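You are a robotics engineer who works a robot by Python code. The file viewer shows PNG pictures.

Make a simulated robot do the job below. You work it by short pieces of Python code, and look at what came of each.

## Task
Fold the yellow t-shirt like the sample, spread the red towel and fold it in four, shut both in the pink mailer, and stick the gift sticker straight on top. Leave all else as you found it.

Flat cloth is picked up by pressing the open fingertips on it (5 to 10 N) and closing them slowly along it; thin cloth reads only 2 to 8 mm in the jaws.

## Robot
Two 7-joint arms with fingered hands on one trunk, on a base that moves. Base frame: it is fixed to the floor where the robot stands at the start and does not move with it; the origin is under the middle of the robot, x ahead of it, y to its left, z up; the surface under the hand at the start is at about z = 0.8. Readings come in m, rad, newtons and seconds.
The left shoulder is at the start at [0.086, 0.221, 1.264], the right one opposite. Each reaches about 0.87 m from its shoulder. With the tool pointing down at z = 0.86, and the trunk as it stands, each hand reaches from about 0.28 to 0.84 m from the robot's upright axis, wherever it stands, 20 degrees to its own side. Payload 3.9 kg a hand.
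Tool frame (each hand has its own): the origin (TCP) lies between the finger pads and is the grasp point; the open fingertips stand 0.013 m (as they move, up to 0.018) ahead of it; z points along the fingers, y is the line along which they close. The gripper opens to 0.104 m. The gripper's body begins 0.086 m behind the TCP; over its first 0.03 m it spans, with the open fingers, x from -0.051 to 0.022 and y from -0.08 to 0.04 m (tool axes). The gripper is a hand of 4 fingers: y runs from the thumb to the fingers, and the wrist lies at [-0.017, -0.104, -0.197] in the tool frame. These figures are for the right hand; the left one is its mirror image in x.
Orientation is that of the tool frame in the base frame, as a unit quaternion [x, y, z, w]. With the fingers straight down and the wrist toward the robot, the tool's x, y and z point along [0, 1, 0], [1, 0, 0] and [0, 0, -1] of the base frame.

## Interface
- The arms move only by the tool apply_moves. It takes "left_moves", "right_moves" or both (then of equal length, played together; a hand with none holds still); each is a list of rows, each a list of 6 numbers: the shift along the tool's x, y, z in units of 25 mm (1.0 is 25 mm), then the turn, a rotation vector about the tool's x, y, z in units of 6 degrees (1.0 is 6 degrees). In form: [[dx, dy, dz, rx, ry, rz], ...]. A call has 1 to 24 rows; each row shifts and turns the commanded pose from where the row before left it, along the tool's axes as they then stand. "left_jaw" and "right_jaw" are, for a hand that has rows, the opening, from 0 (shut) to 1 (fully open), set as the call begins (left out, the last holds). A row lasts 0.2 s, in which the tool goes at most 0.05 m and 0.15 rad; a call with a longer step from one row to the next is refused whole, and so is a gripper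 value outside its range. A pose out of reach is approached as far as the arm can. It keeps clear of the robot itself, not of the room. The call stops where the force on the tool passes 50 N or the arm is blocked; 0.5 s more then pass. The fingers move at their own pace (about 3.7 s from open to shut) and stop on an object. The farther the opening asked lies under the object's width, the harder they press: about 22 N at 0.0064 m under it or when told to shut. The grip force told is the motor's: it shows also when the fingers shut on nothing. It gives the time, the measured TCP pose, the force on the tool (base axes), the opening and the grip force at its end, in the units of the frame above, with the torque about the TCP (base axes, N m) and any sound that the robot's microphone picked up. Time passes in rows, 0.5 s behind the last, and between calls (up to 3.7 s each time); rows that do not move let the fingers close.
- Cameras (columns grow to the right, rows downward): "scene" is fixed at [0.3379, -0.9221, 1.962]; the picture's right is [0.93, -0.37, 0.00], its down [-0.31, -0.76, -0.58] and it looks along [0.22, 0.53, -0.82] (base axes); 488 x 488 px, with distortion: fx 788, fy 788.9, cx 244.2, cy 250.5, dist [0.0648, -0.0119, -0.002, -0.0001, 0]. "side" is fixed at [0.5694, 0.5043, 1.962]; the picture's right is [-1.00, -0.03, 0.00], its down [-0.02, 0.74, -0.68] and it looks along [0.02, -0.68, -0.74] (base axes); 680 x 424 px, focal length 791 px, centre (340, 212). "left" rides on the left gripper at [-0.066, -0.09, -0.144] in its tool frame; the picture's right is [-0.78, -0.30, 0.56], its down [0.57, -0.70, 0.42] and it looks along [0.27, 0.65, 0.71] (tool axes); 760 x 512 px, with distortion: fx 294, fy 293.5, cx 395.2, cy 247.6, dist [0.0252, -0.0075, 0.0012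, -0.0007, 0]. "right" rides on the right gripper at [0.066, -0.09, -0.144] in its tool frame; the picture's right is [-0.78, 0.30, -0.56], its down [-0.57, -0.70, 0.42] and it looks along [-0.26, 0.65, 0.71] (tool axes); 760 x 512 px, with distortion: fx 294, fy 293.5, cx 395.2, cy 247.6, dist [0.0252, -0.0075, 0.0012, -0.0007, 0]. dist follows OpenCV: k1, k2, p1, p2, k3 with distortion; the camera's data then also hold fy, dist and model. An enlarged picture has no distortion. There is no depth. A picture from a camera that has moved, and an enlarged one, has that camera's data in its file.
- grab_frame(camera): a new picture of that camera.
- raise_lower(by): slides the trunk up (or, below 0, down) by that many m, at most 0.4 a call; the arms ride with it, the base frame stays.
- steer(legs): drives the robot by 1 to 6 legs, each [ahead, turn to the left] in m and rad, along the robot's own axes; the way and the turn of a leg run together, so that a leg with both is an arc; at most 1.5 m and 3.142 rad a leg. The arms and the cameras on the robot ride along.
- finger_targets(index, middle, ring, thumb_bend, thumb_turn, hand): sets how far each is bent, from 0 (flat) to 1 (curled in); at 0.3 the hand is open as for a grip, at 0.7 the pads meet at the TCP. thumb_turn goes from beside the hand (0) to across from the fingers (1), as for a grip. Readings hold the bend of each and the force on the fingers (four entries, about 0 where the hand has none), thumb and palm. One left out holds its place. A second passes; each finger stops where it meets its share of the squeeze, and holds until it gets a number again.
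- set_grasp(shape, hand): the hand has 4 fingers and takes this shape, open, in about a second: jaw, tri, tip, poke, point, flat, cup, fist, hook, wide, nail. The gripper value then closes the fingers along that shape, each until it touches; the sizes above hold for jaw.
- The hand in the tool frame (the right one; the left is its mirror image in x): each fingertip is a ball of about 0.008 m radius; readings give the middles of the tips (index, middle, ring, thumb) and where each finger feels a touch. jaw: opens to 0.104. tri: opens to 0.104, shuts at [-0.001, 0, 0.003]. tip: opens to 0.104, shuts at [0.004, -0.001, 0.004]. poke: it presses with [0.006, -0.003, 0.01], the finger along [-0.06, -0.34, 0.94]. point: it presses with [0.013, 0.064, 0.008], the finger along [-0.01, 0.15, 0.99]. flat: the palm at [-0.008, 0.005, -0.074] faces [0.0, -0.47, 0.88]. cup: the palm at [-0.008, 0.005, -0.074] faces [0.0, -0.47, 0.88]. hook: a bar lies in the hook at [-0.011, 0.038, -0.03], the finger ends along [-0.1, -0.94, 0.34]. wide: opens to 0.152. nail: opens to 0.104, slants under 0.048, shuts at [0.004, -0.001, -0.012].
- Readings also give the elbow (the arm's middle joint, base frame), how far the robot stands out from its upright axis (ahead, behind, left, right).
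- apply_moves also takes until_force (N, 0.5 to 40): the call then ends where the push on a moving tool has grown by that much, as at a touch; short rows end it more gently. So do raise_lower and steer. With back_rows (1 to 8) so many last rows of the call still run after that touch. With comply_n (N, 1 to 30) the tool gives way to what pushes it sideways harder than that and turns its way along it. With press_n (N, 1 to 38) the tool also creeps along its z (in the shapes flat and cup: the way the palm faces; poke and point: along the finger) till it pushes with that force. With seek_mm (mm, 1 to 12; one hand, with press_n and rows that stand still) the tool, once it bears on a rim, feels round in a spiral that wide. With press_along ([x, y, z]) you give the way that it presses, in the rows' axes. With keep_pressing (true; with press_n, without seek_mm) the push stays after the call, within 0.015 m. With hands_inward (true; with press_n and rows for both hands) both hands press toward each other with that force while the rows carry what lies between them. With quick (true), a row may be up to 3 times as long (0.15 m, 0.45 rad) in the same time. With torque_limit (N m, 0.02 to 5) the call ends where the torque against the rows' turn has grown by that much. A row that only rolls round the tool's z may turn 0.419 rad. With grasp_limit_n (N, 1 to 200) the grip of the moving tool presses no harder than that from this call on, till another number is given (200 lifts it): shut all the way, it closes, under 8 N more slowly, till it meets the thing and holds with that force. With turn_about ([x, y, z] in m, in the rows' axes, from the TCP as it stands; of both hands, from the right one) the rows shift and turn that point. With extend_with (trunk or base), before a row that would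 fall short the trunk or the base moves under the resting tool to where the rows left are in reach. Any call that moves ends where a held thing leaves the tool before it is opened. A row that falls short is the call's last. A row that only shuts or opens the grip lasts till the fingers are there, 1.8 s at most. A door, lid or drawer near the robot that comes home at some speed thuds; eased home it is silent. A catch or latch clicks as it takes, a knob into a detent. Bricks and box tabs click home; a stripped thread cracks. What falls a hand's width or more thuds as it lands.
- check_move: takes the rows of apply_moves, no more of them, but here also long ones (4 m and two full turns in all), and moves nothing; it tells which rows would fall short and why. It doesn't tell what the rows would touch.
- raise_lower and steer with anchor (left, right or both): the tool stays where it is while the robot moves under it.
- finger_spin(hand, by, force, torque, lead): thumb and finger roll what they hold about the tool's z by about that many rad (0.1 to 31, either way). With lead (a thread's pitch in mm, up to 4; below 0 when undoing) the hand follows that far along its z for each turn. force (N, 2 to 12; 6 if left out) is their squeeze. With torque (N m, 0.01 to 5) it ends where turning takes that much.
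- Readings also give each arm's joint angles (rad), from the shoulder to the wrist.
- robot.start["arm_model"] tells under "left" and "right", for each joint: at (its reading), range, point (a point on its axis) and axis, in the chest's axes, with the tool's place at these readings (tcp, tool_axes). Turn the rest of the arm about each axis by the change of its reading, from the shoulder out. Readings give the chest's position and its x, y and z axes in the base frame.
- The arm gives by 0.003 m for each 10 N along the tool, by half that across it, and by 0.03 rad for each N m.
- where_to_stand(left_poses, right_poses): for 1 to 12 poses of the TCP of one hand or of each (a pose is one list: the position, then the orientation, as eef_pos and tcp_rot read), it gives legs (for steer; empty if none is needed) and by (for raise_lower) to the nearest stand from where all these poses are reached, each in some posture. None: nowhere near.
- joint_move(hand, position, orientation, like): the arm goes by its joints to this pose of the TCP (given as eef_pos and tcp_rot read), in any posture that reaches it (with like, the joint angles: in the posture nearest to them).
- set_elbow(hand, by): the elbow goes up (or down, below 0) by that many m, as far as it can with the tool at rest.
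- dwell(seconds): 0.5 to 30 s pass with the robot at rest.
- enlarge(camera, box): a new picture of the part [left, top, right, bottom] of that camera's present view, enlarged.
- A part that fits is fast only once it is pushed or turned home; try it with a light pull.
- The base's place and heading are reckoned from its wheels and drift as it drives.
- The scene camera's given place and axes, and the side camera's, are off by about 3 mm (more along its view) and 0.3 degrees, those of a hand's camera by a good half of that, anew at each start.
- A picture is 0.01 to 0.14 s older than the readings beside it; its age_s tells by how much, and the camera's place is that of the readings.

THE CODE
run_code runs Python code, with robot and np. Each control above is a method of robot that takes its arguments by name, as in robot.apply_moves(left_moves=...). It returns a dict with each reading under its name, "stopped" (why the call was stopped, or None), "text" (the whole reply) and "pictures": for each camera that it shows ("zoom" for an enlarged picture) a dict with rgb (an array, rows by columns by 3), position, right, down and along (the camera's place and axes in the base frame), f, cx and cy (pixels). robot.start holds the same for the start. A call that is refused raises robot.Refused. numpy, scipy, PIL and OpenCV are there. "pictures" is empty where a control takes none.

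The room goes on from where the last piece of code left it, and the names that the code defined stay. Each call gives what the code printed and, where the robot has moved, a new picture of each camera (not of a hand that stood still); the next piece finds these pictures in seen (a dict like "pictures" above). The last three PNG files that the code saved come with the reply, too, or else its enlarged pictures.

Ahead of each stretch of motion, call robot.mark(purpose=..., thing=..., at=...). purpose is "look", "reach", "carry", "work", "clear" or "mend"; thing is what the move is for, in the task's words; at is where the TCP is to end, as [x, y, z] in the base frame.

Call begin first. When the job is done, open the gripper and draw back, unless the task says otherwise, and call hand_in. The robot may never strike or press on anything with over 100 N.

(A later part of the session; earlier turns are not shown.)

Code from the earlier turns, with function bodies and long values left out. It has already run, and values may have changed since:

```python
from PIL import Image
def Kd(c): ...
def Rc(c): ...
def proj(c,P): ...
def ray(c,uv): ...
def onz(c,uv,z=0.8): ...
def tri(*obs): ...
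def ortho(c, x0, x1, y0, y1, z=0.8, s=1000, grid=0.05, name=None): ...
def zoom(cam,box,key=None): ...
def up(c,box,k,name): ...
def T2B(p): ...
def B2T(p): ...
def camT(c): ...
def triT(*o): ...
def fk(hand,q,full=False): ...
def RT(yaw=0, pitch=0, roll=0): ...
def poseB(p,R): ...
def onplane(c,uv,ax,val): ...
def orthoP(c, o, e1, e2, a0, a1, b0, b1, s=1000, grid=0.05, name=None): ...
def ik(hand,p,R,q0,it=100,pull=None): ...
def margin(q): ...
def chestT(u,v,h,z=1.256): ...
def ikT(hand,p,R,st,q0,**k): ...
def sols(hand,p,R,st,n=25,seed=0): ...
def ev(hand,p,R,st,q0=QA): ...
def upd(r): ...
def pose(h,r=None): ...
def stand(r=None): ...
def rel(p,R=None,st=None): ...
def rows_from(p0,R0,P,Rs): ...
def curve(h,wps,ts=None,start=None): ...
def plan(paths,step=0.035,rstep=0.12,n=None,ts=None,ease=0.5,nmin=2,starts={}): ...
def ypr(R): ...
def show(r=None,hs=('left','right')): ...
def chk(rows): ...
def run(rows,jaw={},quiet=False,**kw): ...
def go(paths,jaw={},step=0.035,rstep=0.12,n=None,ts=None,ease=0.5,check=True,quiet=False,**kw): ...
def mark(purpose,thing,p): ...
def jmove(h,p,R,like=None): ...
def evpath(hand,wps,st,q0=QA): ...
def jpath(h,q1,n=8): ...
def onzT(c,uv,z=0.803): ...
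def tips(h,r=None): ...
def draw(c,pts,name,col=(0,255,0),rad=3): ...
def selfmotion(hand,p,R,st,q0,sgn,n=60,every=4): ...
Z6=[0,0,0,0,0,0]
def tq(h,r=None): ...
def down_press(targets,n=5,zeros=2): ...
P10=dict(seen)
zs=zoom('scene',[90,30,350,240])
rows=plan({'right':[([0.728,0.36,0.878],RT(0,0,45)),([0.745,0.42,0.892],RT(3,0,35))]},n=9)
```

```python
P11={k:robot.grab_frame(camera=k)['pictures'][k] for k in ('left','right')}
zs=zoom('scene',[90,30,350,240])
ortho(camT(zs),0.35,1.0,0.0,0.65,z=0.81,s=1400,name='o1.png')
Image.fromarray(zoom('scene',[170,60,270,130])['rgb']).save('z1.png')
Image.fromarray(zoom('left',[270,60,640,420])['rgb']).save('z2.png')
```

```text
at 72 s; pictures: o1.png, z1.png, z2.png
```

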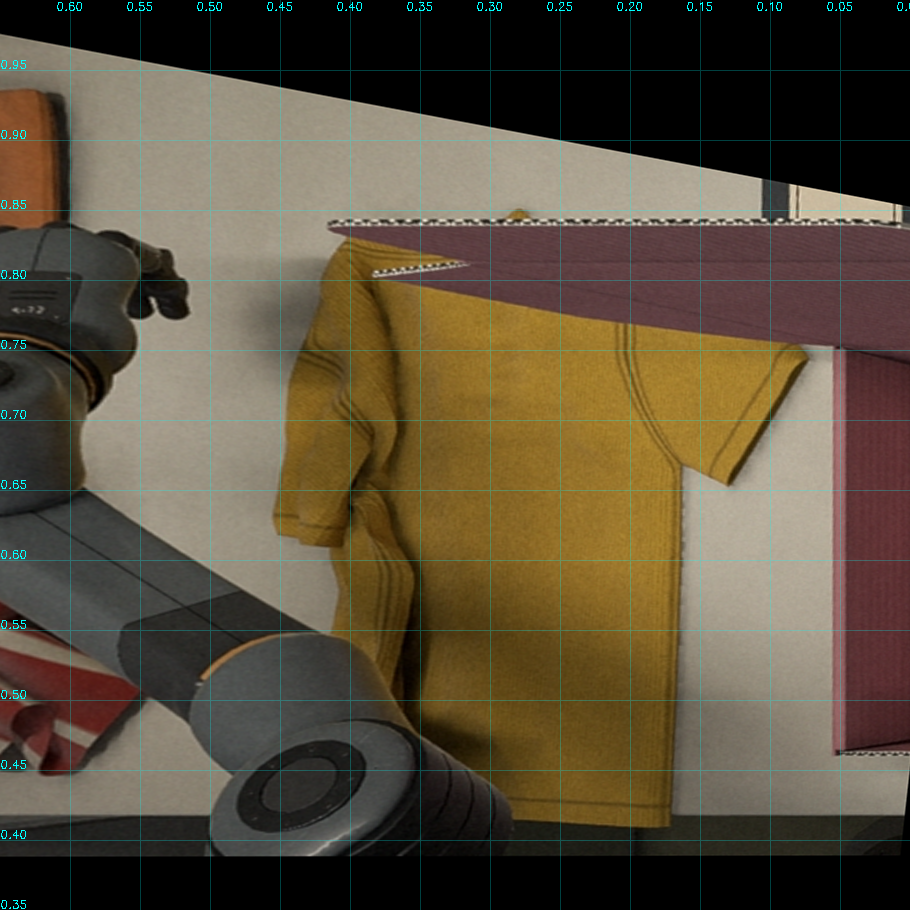

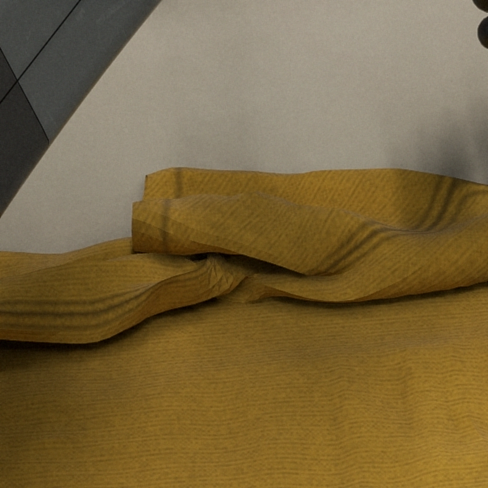

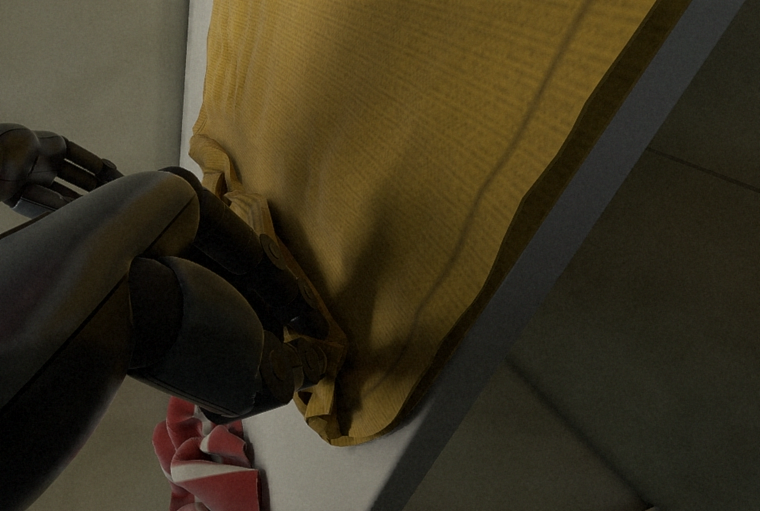

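```python
mark('mend','yellow t-shirt',[0.632,0.44,0.813])
rows=plan({'right':[([0.68,0.455,0.885],RT(45,0,10)),([0.633,0.44,0.848],RT(75,1))]},step=0.03,rstep=0.13); print(len(rows['right']),chk(rows))
r=run(rows,jaw={'right':0.5},grasp_limit_n=200)
z=zoom('right',[290,210,500,420]); t=tips('right').copy(); t[:,2]=0.806; draw(z,t,'d1.png',rad=10)
ortho(camT(z),0.55,0.75,0.34,0.52,z=0.808,s=3600,grid=0.02,name='o1.png')
```

```text
14 every row is in reach
left [0.4619 0.3684 0.833 ] (np.float64(-9.4), array([ 0.094,  0.608, -0.789])) F [-0.   0.1 -0.3] w 0.0 g 14.8 ff [0.0, 0.0, 0.0, 0.0, 0.1, 0.0] elb [0.32 0.62 1.02] q [ 0.44  0.52 -1.59  2.02 -0.34 -1.97  1.16]
right [0.6332 0.44   0.8483] (np.float64(74.9), array([ 0.004,  0.02 , -1.   ])) F [ 0.  -0.1  0.4] w 0.0517 g 0.1 ff [0.1, 0.0, 0.0, 0.0, 0.0, 0.0] elb [0.48 0.03 1.17] q [ 1.21  0.44 -1.6   1.53  1.13 -0.53  0.2 ]
   right joints allow a turn about the tool's z of : [2.094, -1.047]
t 75.2 stand [0.122 0.288 0.073 1.256]
at 75 s; pictures: scene, right, side, d1.png, o1.png
```

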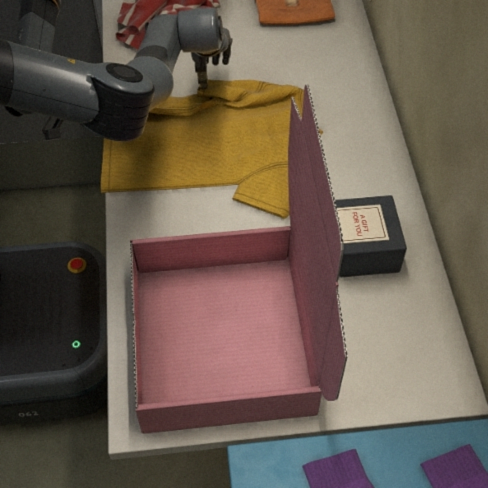

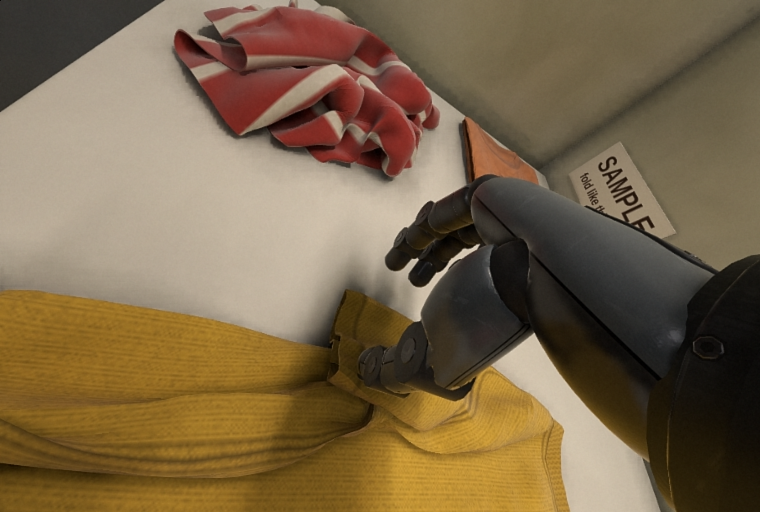

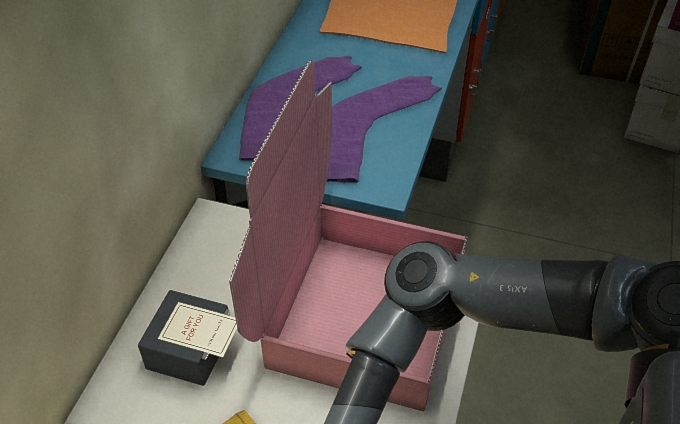

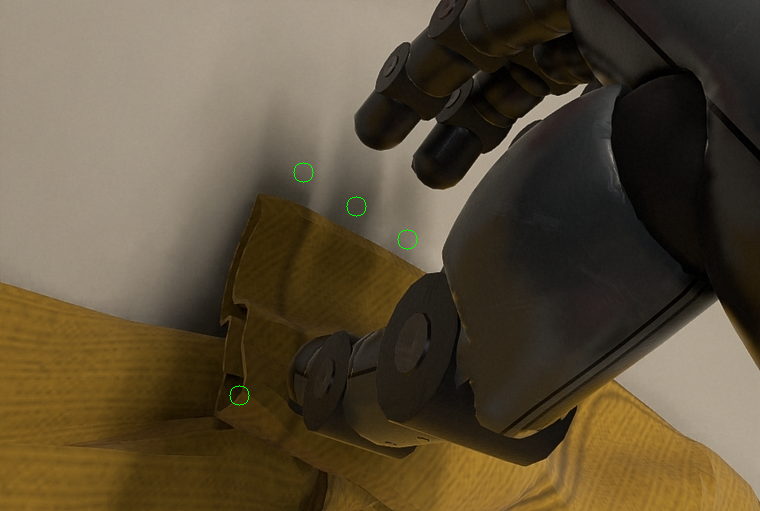

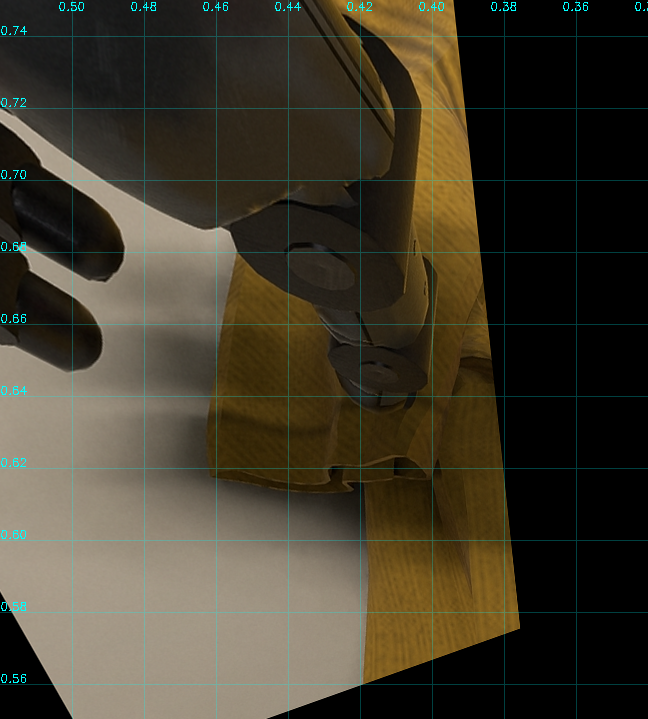

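```python
zr=z
zs=zoom('scene',[170,60,270,130])
Image.fromarray(zs['rgb']).save('z1.png')
print(triT((zr,(262,195)),(zs,(147,175))))
print(triT((zr,(217,412)),(zs,(133,250))))
print(triT((zr,(245,305)),(zs,(135,202))))
```

```text
(array([0.6208, 0.4646, 0.7996]), [0.0016, 0.0016])
(array([0.6111, 0.3983, 0.8194]), [0.002, 0.002])
(array([0.6131, 0.4234, 0.8222]), [0.001, 0.001])
at 75 s; pictures: z1.png
```

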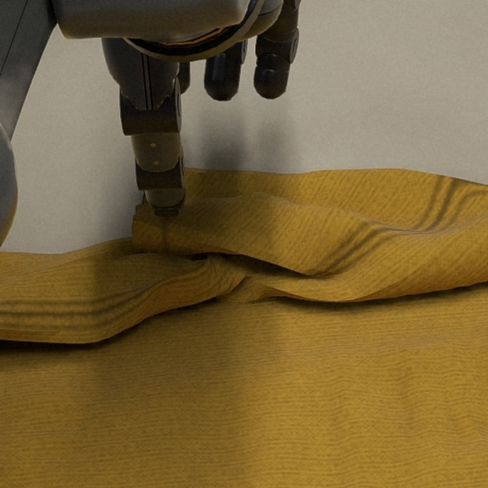

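```python
r=go({'right':[([0.635,0.446,0.824],RT(84,-5))]},n=3,quiet=True)
r=down_press({'right':([0.635,0.446,0.818],RT(84,-5))},n=3,zeros=2); show(r,['right']); print(tq('right'))
r=run({'right':[Z6]*7},jaw={'right':0.2},press_n=3,quiet=True); show(r,['right'])
Image.fromarray(zoom('right',[290,210,500,420])['rgb']).save('z1.png')
```

```text
right [0.6345 0.4463 0.8142] (np.float64(83.9), array([-0.009, -0.085, -0.996])) F [ 0.3 -0.   1.1] w 0.0517 g 0.1 ff [0.0, 0.0, 0.0, 0.1, 0.0, 0.0] elb [0.48 0.08 1.17] q [ 1.24  0.28 -1.62  1.31  1.44 -0.6  -0.19]
   left_mean force : [0.13, 0.19, -0.25]
   right_mean force : [0.3, 0.36, 0.72]
   right joints allow a turn about the tool's z of : [0.0, -0.698]
t 77.2 stand [0.122 0.288 0.073 1.256]
(array([-0.32, -0.08, -1.1 ]), array([ 0.037,  0.036, -0.033]))
right [0.6351 0.4462 0.8124] (np.float64(83.9), array([-0.007, -0.083, -0.997])) F [0.3 0.5 3.2] w 0.0097 g 1.0 ff [0.1, 0.1, 0.1, 0.0, 0.1, 0.0] elb [0.48 0.08 1.17] q [ 1.24  0.28 -1.61  1.3   1.44 -0.6  -0.2 ]
   left_mean force : [0.17, 0.19, -0.29]
   right_mean force : [0.46, 0.33, 3.2]
   right joints allow a turn about the tool's z of : [0.0, -0.698]
t 80.5 stand [0.122 0.288 0.073 1.256]
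at 81 s; pictures: scene, right, side, z1.png
```

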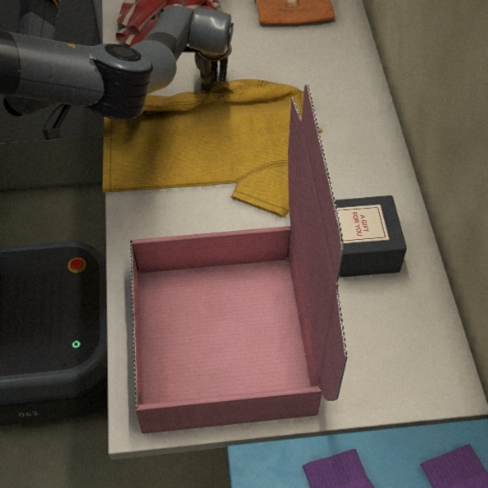

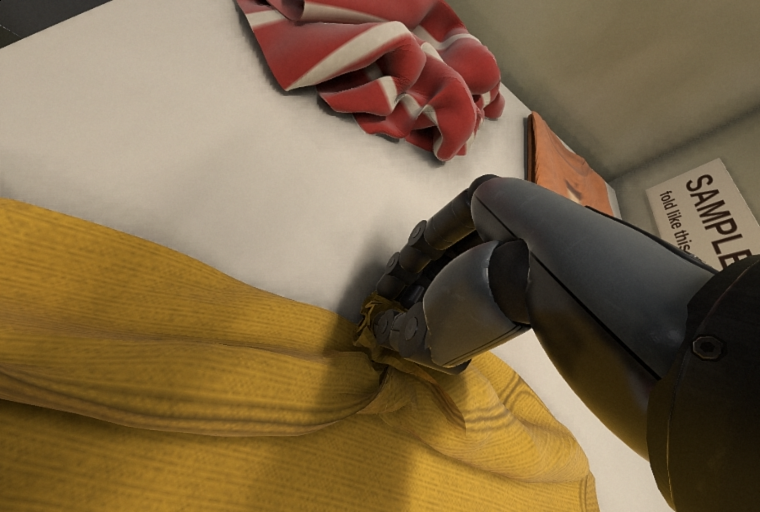

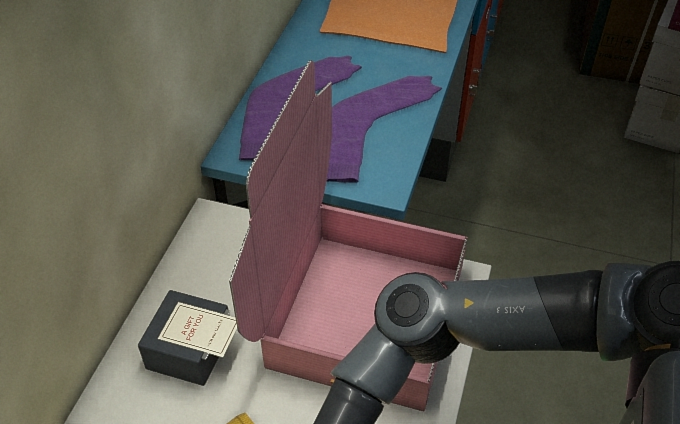

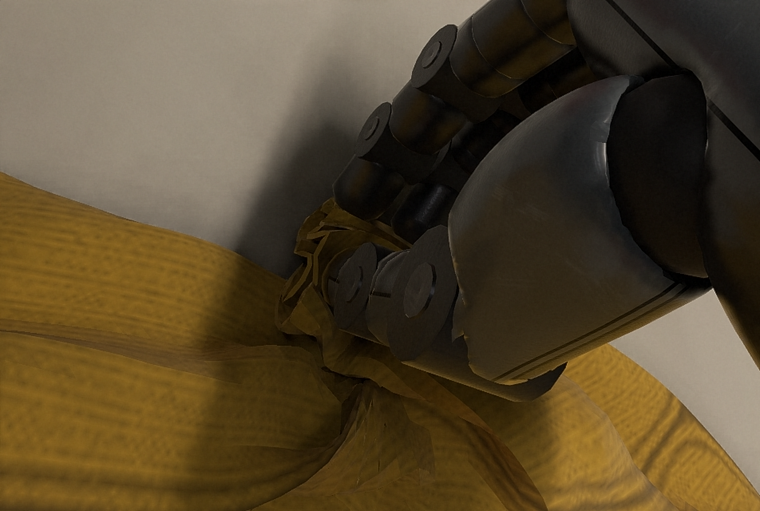

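```python
mark('work','yellow t-shirt',[0.67,0.48,0.87])
r=run({'right':[Z6]*2+[[0,0,-0.16,0,0,0]]*2},jaw={'right':0.0},quiet=True); show(r,['right'])
r=go({'right':[([0.645,0.455,0.845],RT(75,-2)),([0.675,0.485,0.872],RT(50,0,8))]},step=0.02)
Image.fromarray(zoom('right',[250,200,560,512])['rgb']).save('z1.png')
Image.fromarray(zoom('scene',[170,30,320,180])['rgb']).save('z2.png')
```

```text
right [0.6353 0.4468 0.8186] (np.float64(83.8), array([-0.007, -0.083, -0.997])) F [0.2 0.1 0.2] w 0.0047 g 22.2 ff [0.0, 0.0, 0.0, 0.0, 0.0, 0.1] elb [0.49 0.08 1.17] q [ 1.24  0.29 -1.61  1.32  1.44 -0.61 -0.19]
   right joints allow a turn about the tool's z of : [0.0, -0.698]
t 82.4 stand [0.122 0.288 0.073 1.256]
left [0.4619 0.3683 0.8331] (np.float64(-9.4), array([ 0.094,  0.608, -0.789])) F [-0.   0.1 -0.3] w 0.0 g 14.5 ff [0.1, 0.0, 0.1, 0.1, 0.0, 0.0] elb [0.32 0.62 1.02] q [ 0.44  0.52 -1.58  2.02 -0.34 -1.97  1.15]
right [0.6753 0.485  0.8726] (np.float64(50.4), array([-0.111,  0.085, -0.99 ])) F [-0.  -0.3 -0.3] w 0.0021 g 22.3 ff [0.1, 0.0, 0.1, 0.0, 0.0, 0.0] elb [0.48 0.08 1.16] q [ 1.22  0.28 -1.52  1.33  1.   -0.63  0.69]
   right joints allow a turn about the tool's z of : [1.396, -0.175]
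t 84.3 stand [0.122 0.288 0.073 1.256]
at 84 s; pictures: scene, right, side, z1.png, z2.png
```

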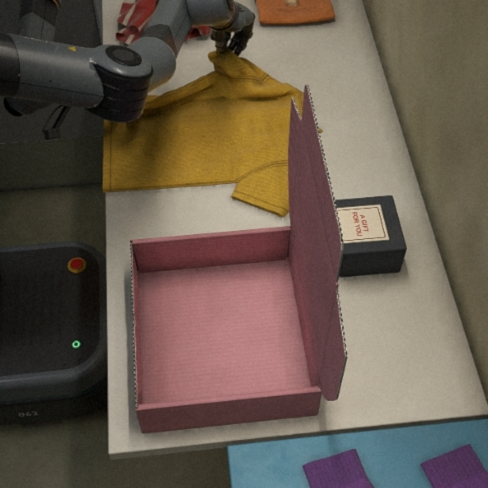

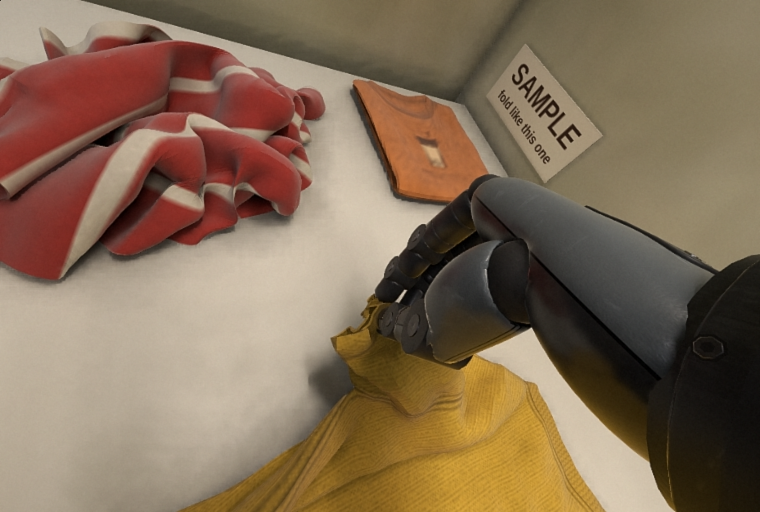

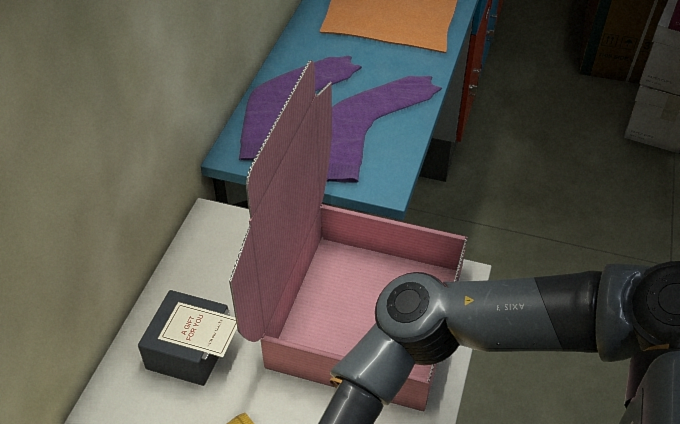

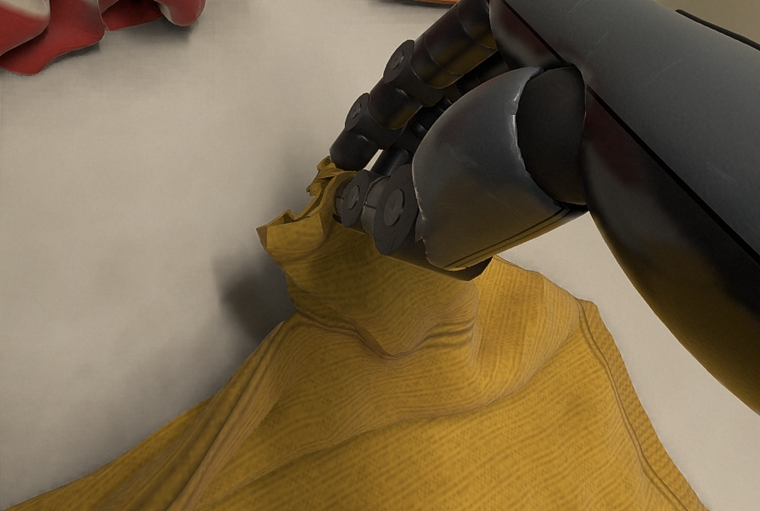

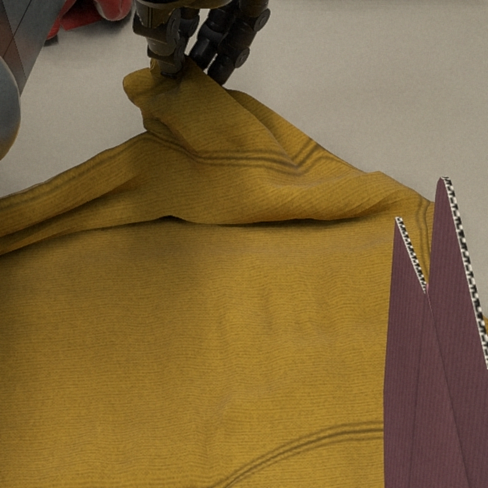

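```python
r=go({'right':[([0.712,0.535,0.888],RT(25,0,15))]},step=0.02)
Image.fromarray(zoom('right',[250,200,620,512])['rgb']).save('z1.png')
Image.fromarray(zoom('scene',[130,10,320,200])['rgb']).save('z2.png')
```

```text
left [0.4623 0.3686 0.833 ] (np.float64(-9.4), array([ 0.094,  0.608, -0.789])) F [ 1.2  1.  -0.1] w 0.0 g 14.7 ff [0.0, 0.0, 0.1, 0.1, 0.1, 0.0] elb [0.32 0.62 1.02] q [ 0.44  0.52 -1.58  2.02 -0.34 -1.97  1.15]
right [0.7112 0.5344 0.8876] (np.float64(24.7), array([-0.111,  0.237, -0.965])) F [-1.3 -0.8  0.1] w 0.0017 g 21.8 ff [0.1, 0.0, 0.1, 0.1, 0.0, 0.0] elb [0.47 0.13 1.14] q [ 1.18  0.06 -1.41  1.08  0.73 -0.75  1.18]
   right joints allow a turn about the tool's z of : [0.698, -0.349]
t 85.9 stand [0.122 0.288 0.073 1.256]
at 86 s; pictures: scene, right, side, z1.png, z2.png
```

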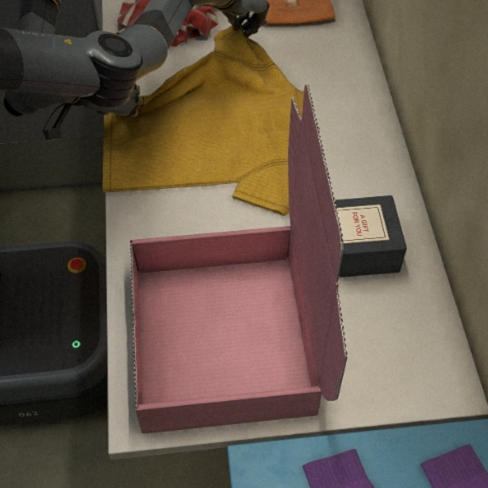

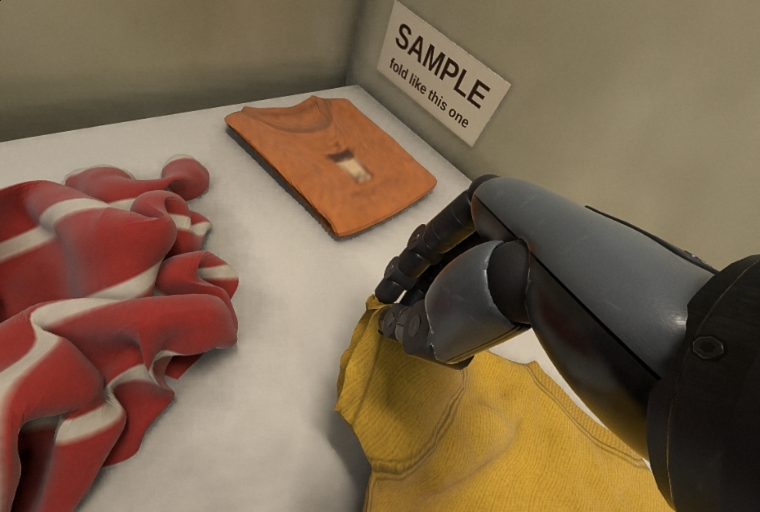

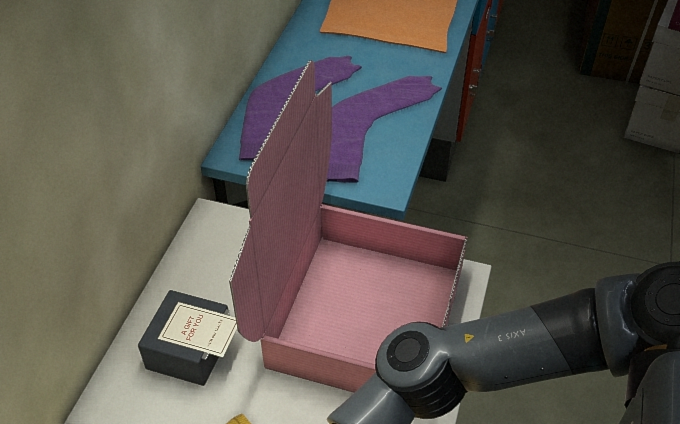

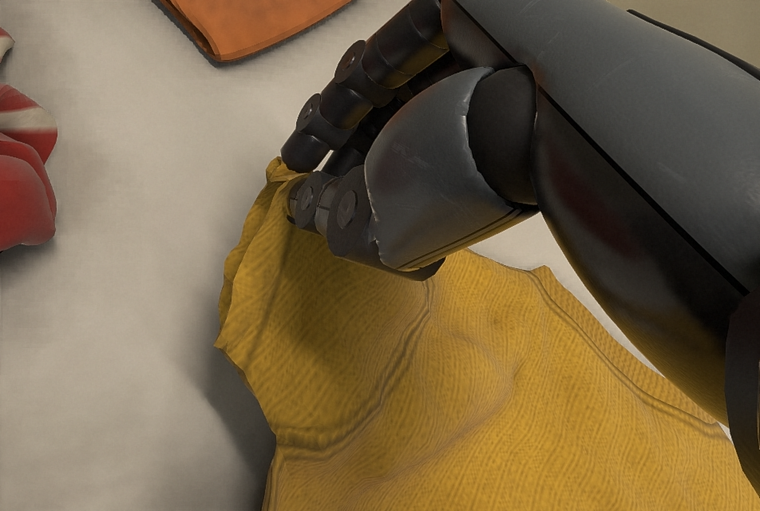

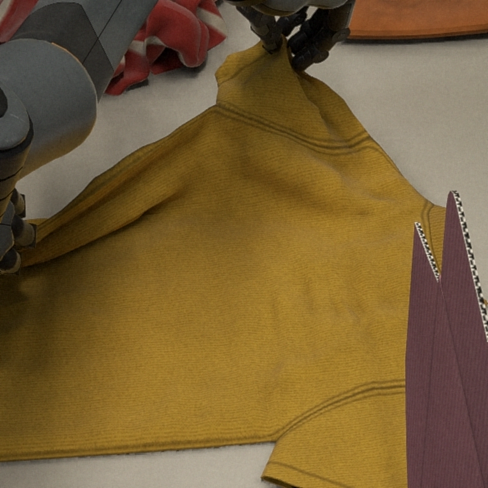

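```python
mark('work','yellow t-shirt',[0.735,0.283,0.84])
r=go({'right':[([0.722,0.49,0.92],RT(18,0,22)),([0.728,0.425,0.934],RT(8,0,32)),([0.732,0.35,0.914],RT(-3,0,40)),([0.735,0.30,0.868],RT(-12,0,44)),([0.735,0.283,0.838],RT(-16,0,45))]},step=0.028)
zs=zoom('scene',[90,30,350,240])
ortho(camT(zs),0.35,1.0,0.0,0.65,z=0.808,s=1300,name='o1.png')
ortho(camT(seen['right'] if False else r['pictures']['right']),0.5,0.95,0.15,0.6,z=0.808,s=1600,name='o2.png')
```

```text
left [0.4619 0.3681 0.833 ] (np.float64(-9.5), array([ 0.096,  0.609, -0.788])) F [ 0.5 -0.1 -0.2] w 0.0 g 15.0 ff [0.1, 0.0, 0.0, 0.1, 0.1, 0.0] elb [0.32 0.62 1.02] q [ 0.44  0.52 -1.58  2.02 -0.34 -1.97  1.15]
right [0.7359 0.2834 0.8385] (np.float64(-15.7), array([ 0.192,  0.683, -0.705])) F [-0.9 -0.   1. ] w 0.0011 g 22.0 ff [0.1, 0.0, 0.0, 0.1, 0.0, 0.0] elb [ 0.33 -0.05  1.02] q [ 0.39  0.53 -0.94  1.53 -0.04 -0.52  1.87]
   right joints allow a turn about the tool's z of : [2.618, -1.92]
t 89.8 stand [0.122 0.288 0.073 1.256]
Traceback (most recent call last):
  File "code56", line 6, in <module>
    ortho(camT(seen['right'] if False else r['pictures']['right']),0.5,0.95,0.15,0.6,z=0.808,s=1600,name='o2.png')
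                                           ~~~~~~~~~~~~~^^^^^^^^^
KeyError: 'right'
at 90 s; pictures: scene, right, side, o1.png
```

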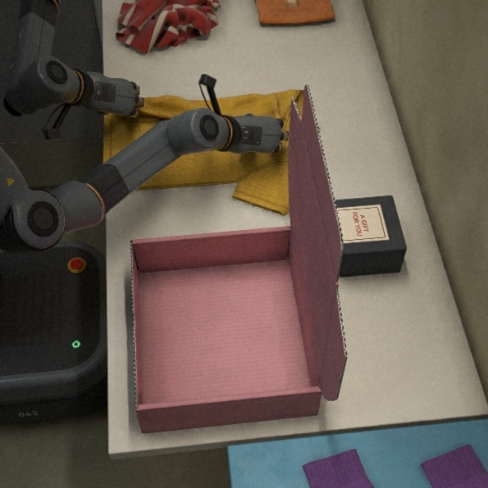

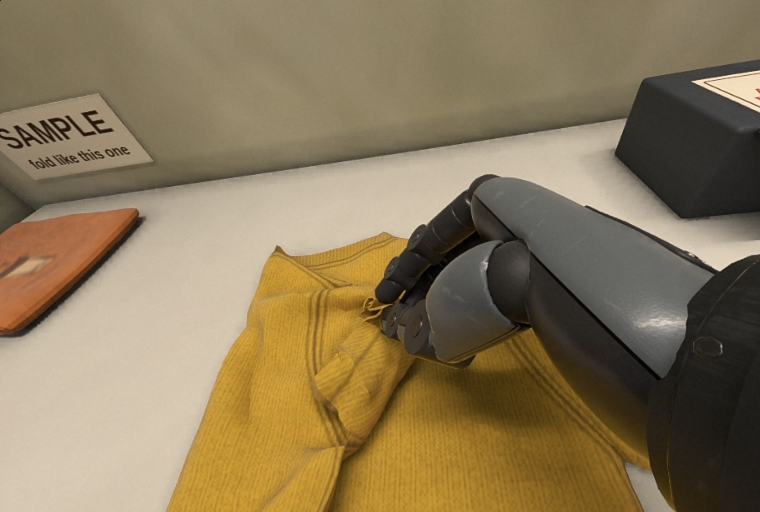

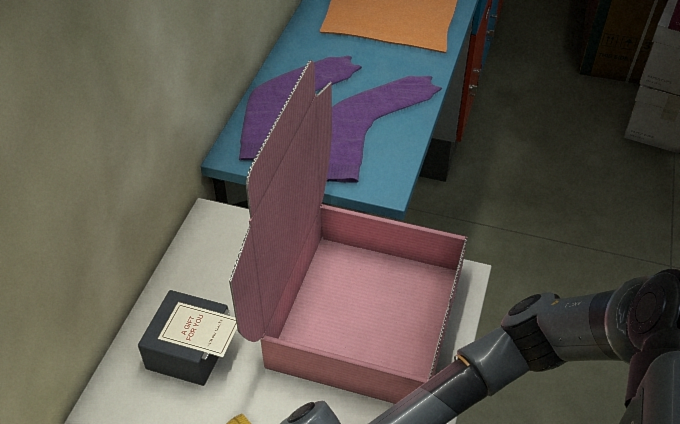

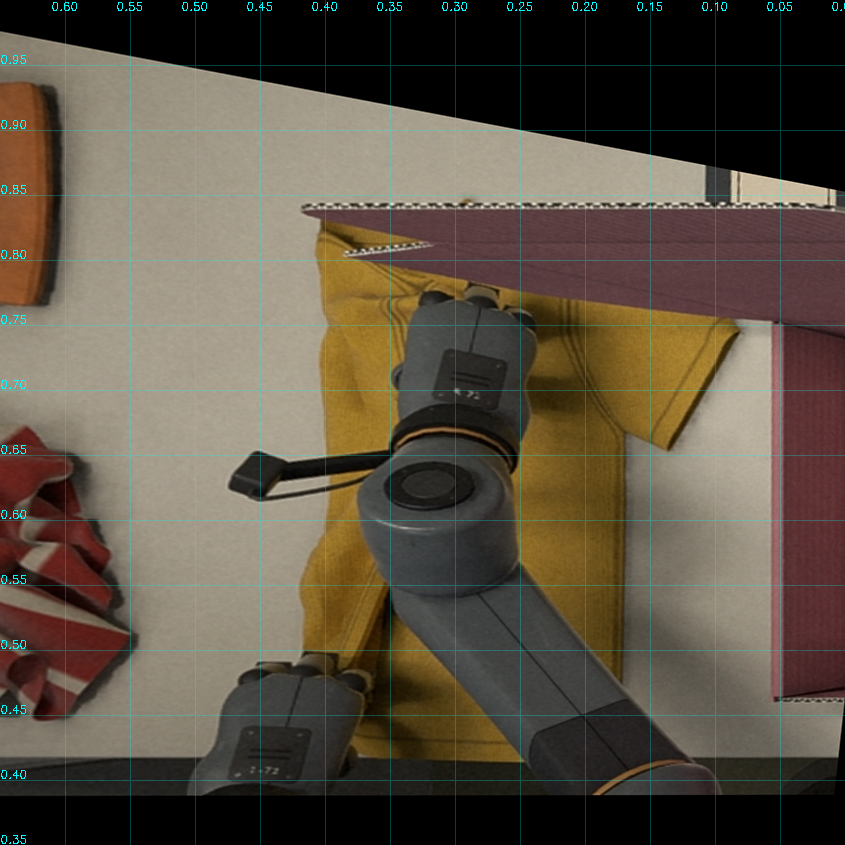

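```python
mark('mend','yellow t-shirt',[0.727,0.47,0.895])
paths={'left':[([0.462,0.405,0.862],RT(-8,0,32)),([0.46,0.47,0.85],RT(-5,0,20))],
       'right':[([0.732,0.37,0.89],RT(-3,0,40)),([0.726,0.475,0.895],RT(10,0,28))]}
r=go(paths,step=0.028,ts=[0.48,1])
Image.fromarray(zoom('left',[270,90,640,450])['rgb']).save('z1.png')
zs=zoom('scene',[90,30,350,240])
ortho(camT(zs),0.35,1.0,0.0,0.65,z=0.805,s=1300,name='o1.png')
```

```text
left [0.4597 0.4704 0.8499] (np.float64(-4.9), array([ 0.031,  0.343, -0.939])) F [ 0.3 -0.2 -0.4] w 0.0 g 15.1 ff [0.0, 0.1, 0.0, 0.0, 0.0, 0.1] elb [0.26 0.75 1.1 ] q [ 0.26  1.09 -1.4   2.4  -0.29 -1.55  1.35]
right [0.7268 0.4758 0.8948] (np.float64(9.6), array([-0.077,  0.462, -0.883])) F [ 0.  -0.8 -0.2] w 0.0011 g 22.1 ff [0.0, 0.1, 0.1, 0.0, 0.1, 0.0] elb [0.45 0.06 1.11] q [ 0.97  0.27 -1.28  1.32  0.49 -0.74  1.49]
   left joints allow a turn about the tool's z of : [2.618, -1.571]
   right joints allow a turn about the tool's z of : [1.222, -1.396]
t 92.2 stand [0.122 0.288 0.073 1.256]
at 92 s; pictures: scene, right, left, side, z1.png, o1.png
```

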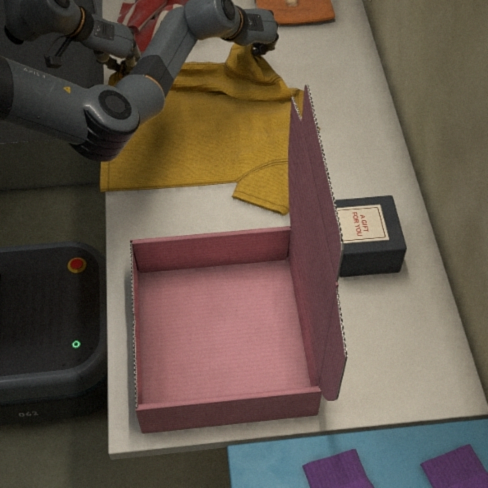

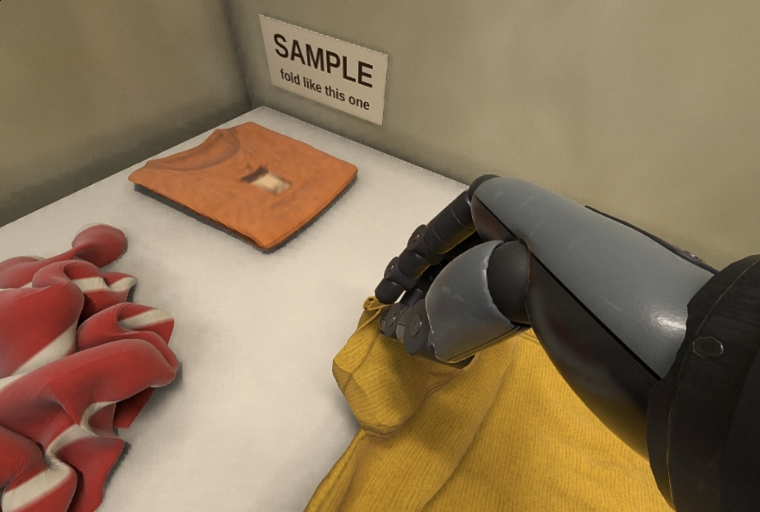

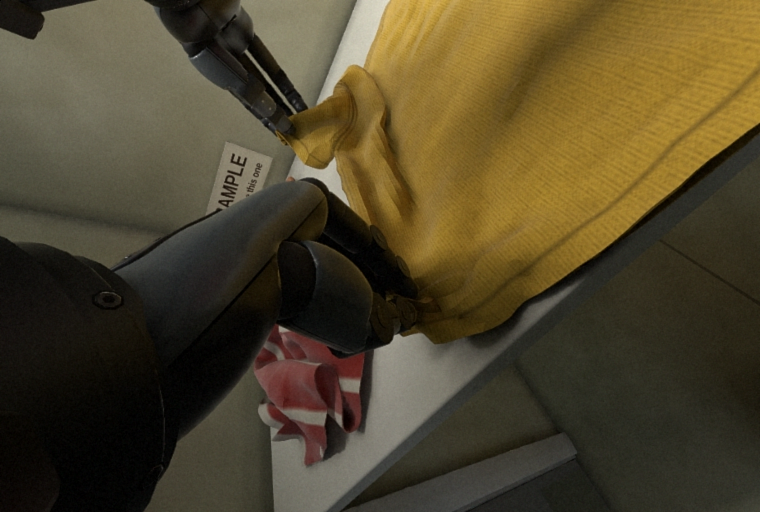

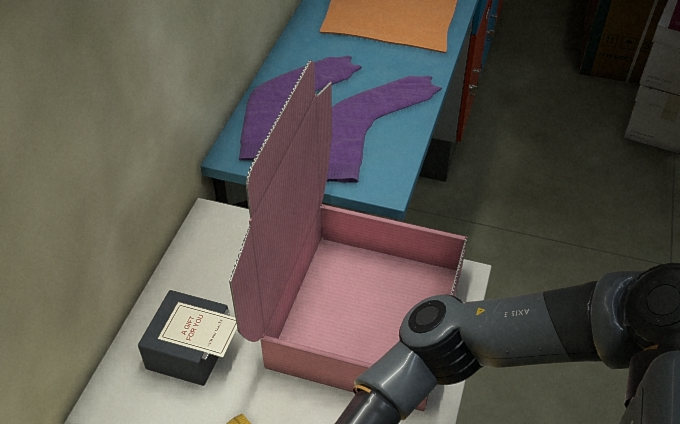

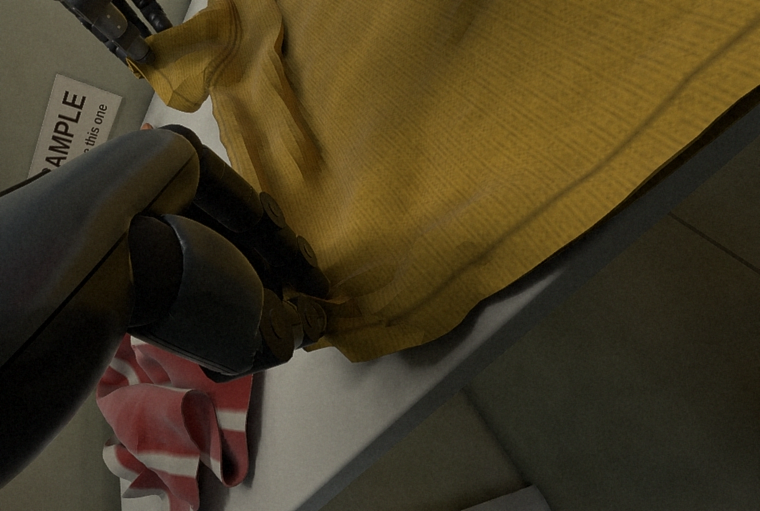

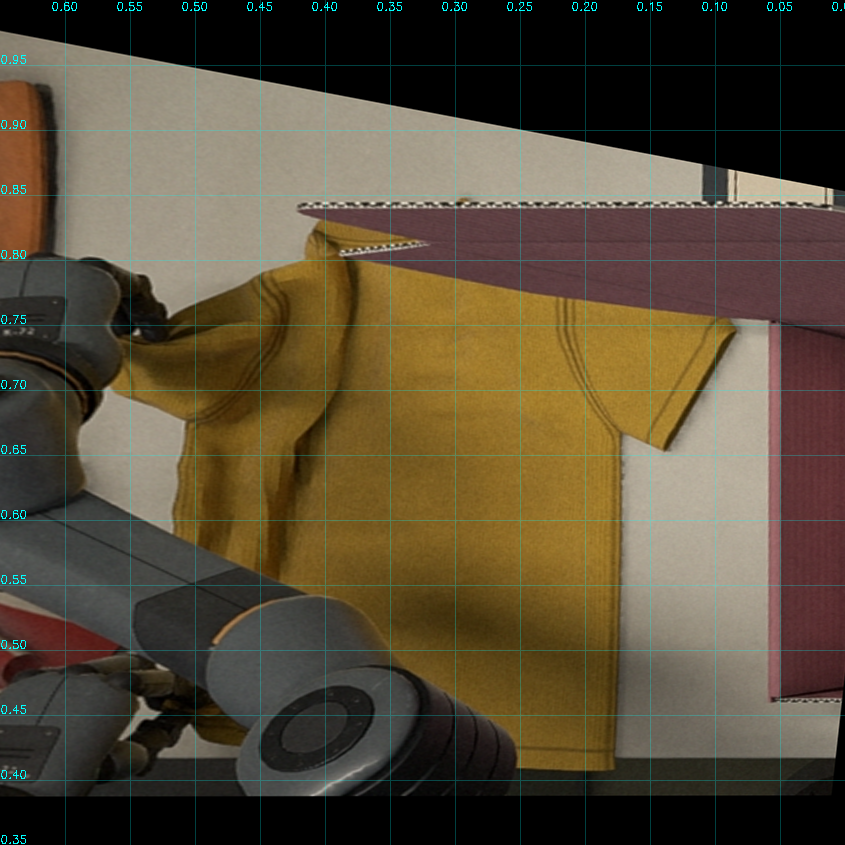

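```python
mark('work','yellow t-shirt',[0.75,0.305,0.84])
paths={'left':[([0.46,0.478,0.845],RT(-5,0,20)),([0.46,0.455,0.852],RT(-5,0,24)),([0.46,0.43,0.855],RT(-6,0,30)),([0.46,0.40,0.848],RT(-8,0,35)),([0.46,0.38,0.834],RT(-10,0,37))],
       'right':[([0.722,0.545,0.868],RT(18,0,20)),([0.735,0.485,0.893],RT(12,0,28)),([0.747,0.42,0.899],RT(3,0,36)),([0.75,0.355,0.878],RT(-6,0,42)),([0.75,0.312,0.845],RT(-14,0,45))]}
r=go(paths,step=0.03,ts=[0.25,0.45,0.63,0.82,1])
Image.fromarray(zoom('left',[270,90,640,450])['rgb']).save('z1.png')
zs=zoom('scene',[90,30,350,240])
ortho(camT(zs),0.35,1.0,0.0,0.65,z=0.808,s=1300,name='o1.png')
def cam(k): return robot.grab_frame(camera=k)['pictures'][k]
ortho(camT(cam('right')),0.5,0.95,0.15,0.6,z=0.808,s=1600,name='o2.png')
```

```text
left [0.4603 0.3784 0.8349] (np.float64(-10.0), array([ 0.103,  0.588, -0.802])) F [ 0.9 -0.  -0.3] w 0.0 g 15.0 ff [0.1, 0.0, 0.1, 0.1, 0.1, 0.0] elb [0.31 0.64 1.02] q [ 0.41  0.57 -1.57  2.07 -0.36 -1.94  1.15]
right [0.7503 0.3104 0.8444] (np.float64(-13.8), array([ 0.167,  0.687, -0.707])) F [-1.7  0.1  1. ] w 0.0011 g 21.9 ff [0.1, 0.0, 0.0, 0.0, 0.0, 0.1] elb [ 0.35 -0.03  1.03] q [ 0.48  0.48 -0.98  1.46  0.01 -0.52  1.85]
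   left joints allow a turn about the tool's z of : [2.793, -1.222]
   right joints allow a turn about the tool's z of : [2.269, -1.745]
t 96.3 stand [0.122 0.288 0.073 1.255]
at 96 s; pictures: scene, right, left, side, z1.png, o1.png, o2.png
```

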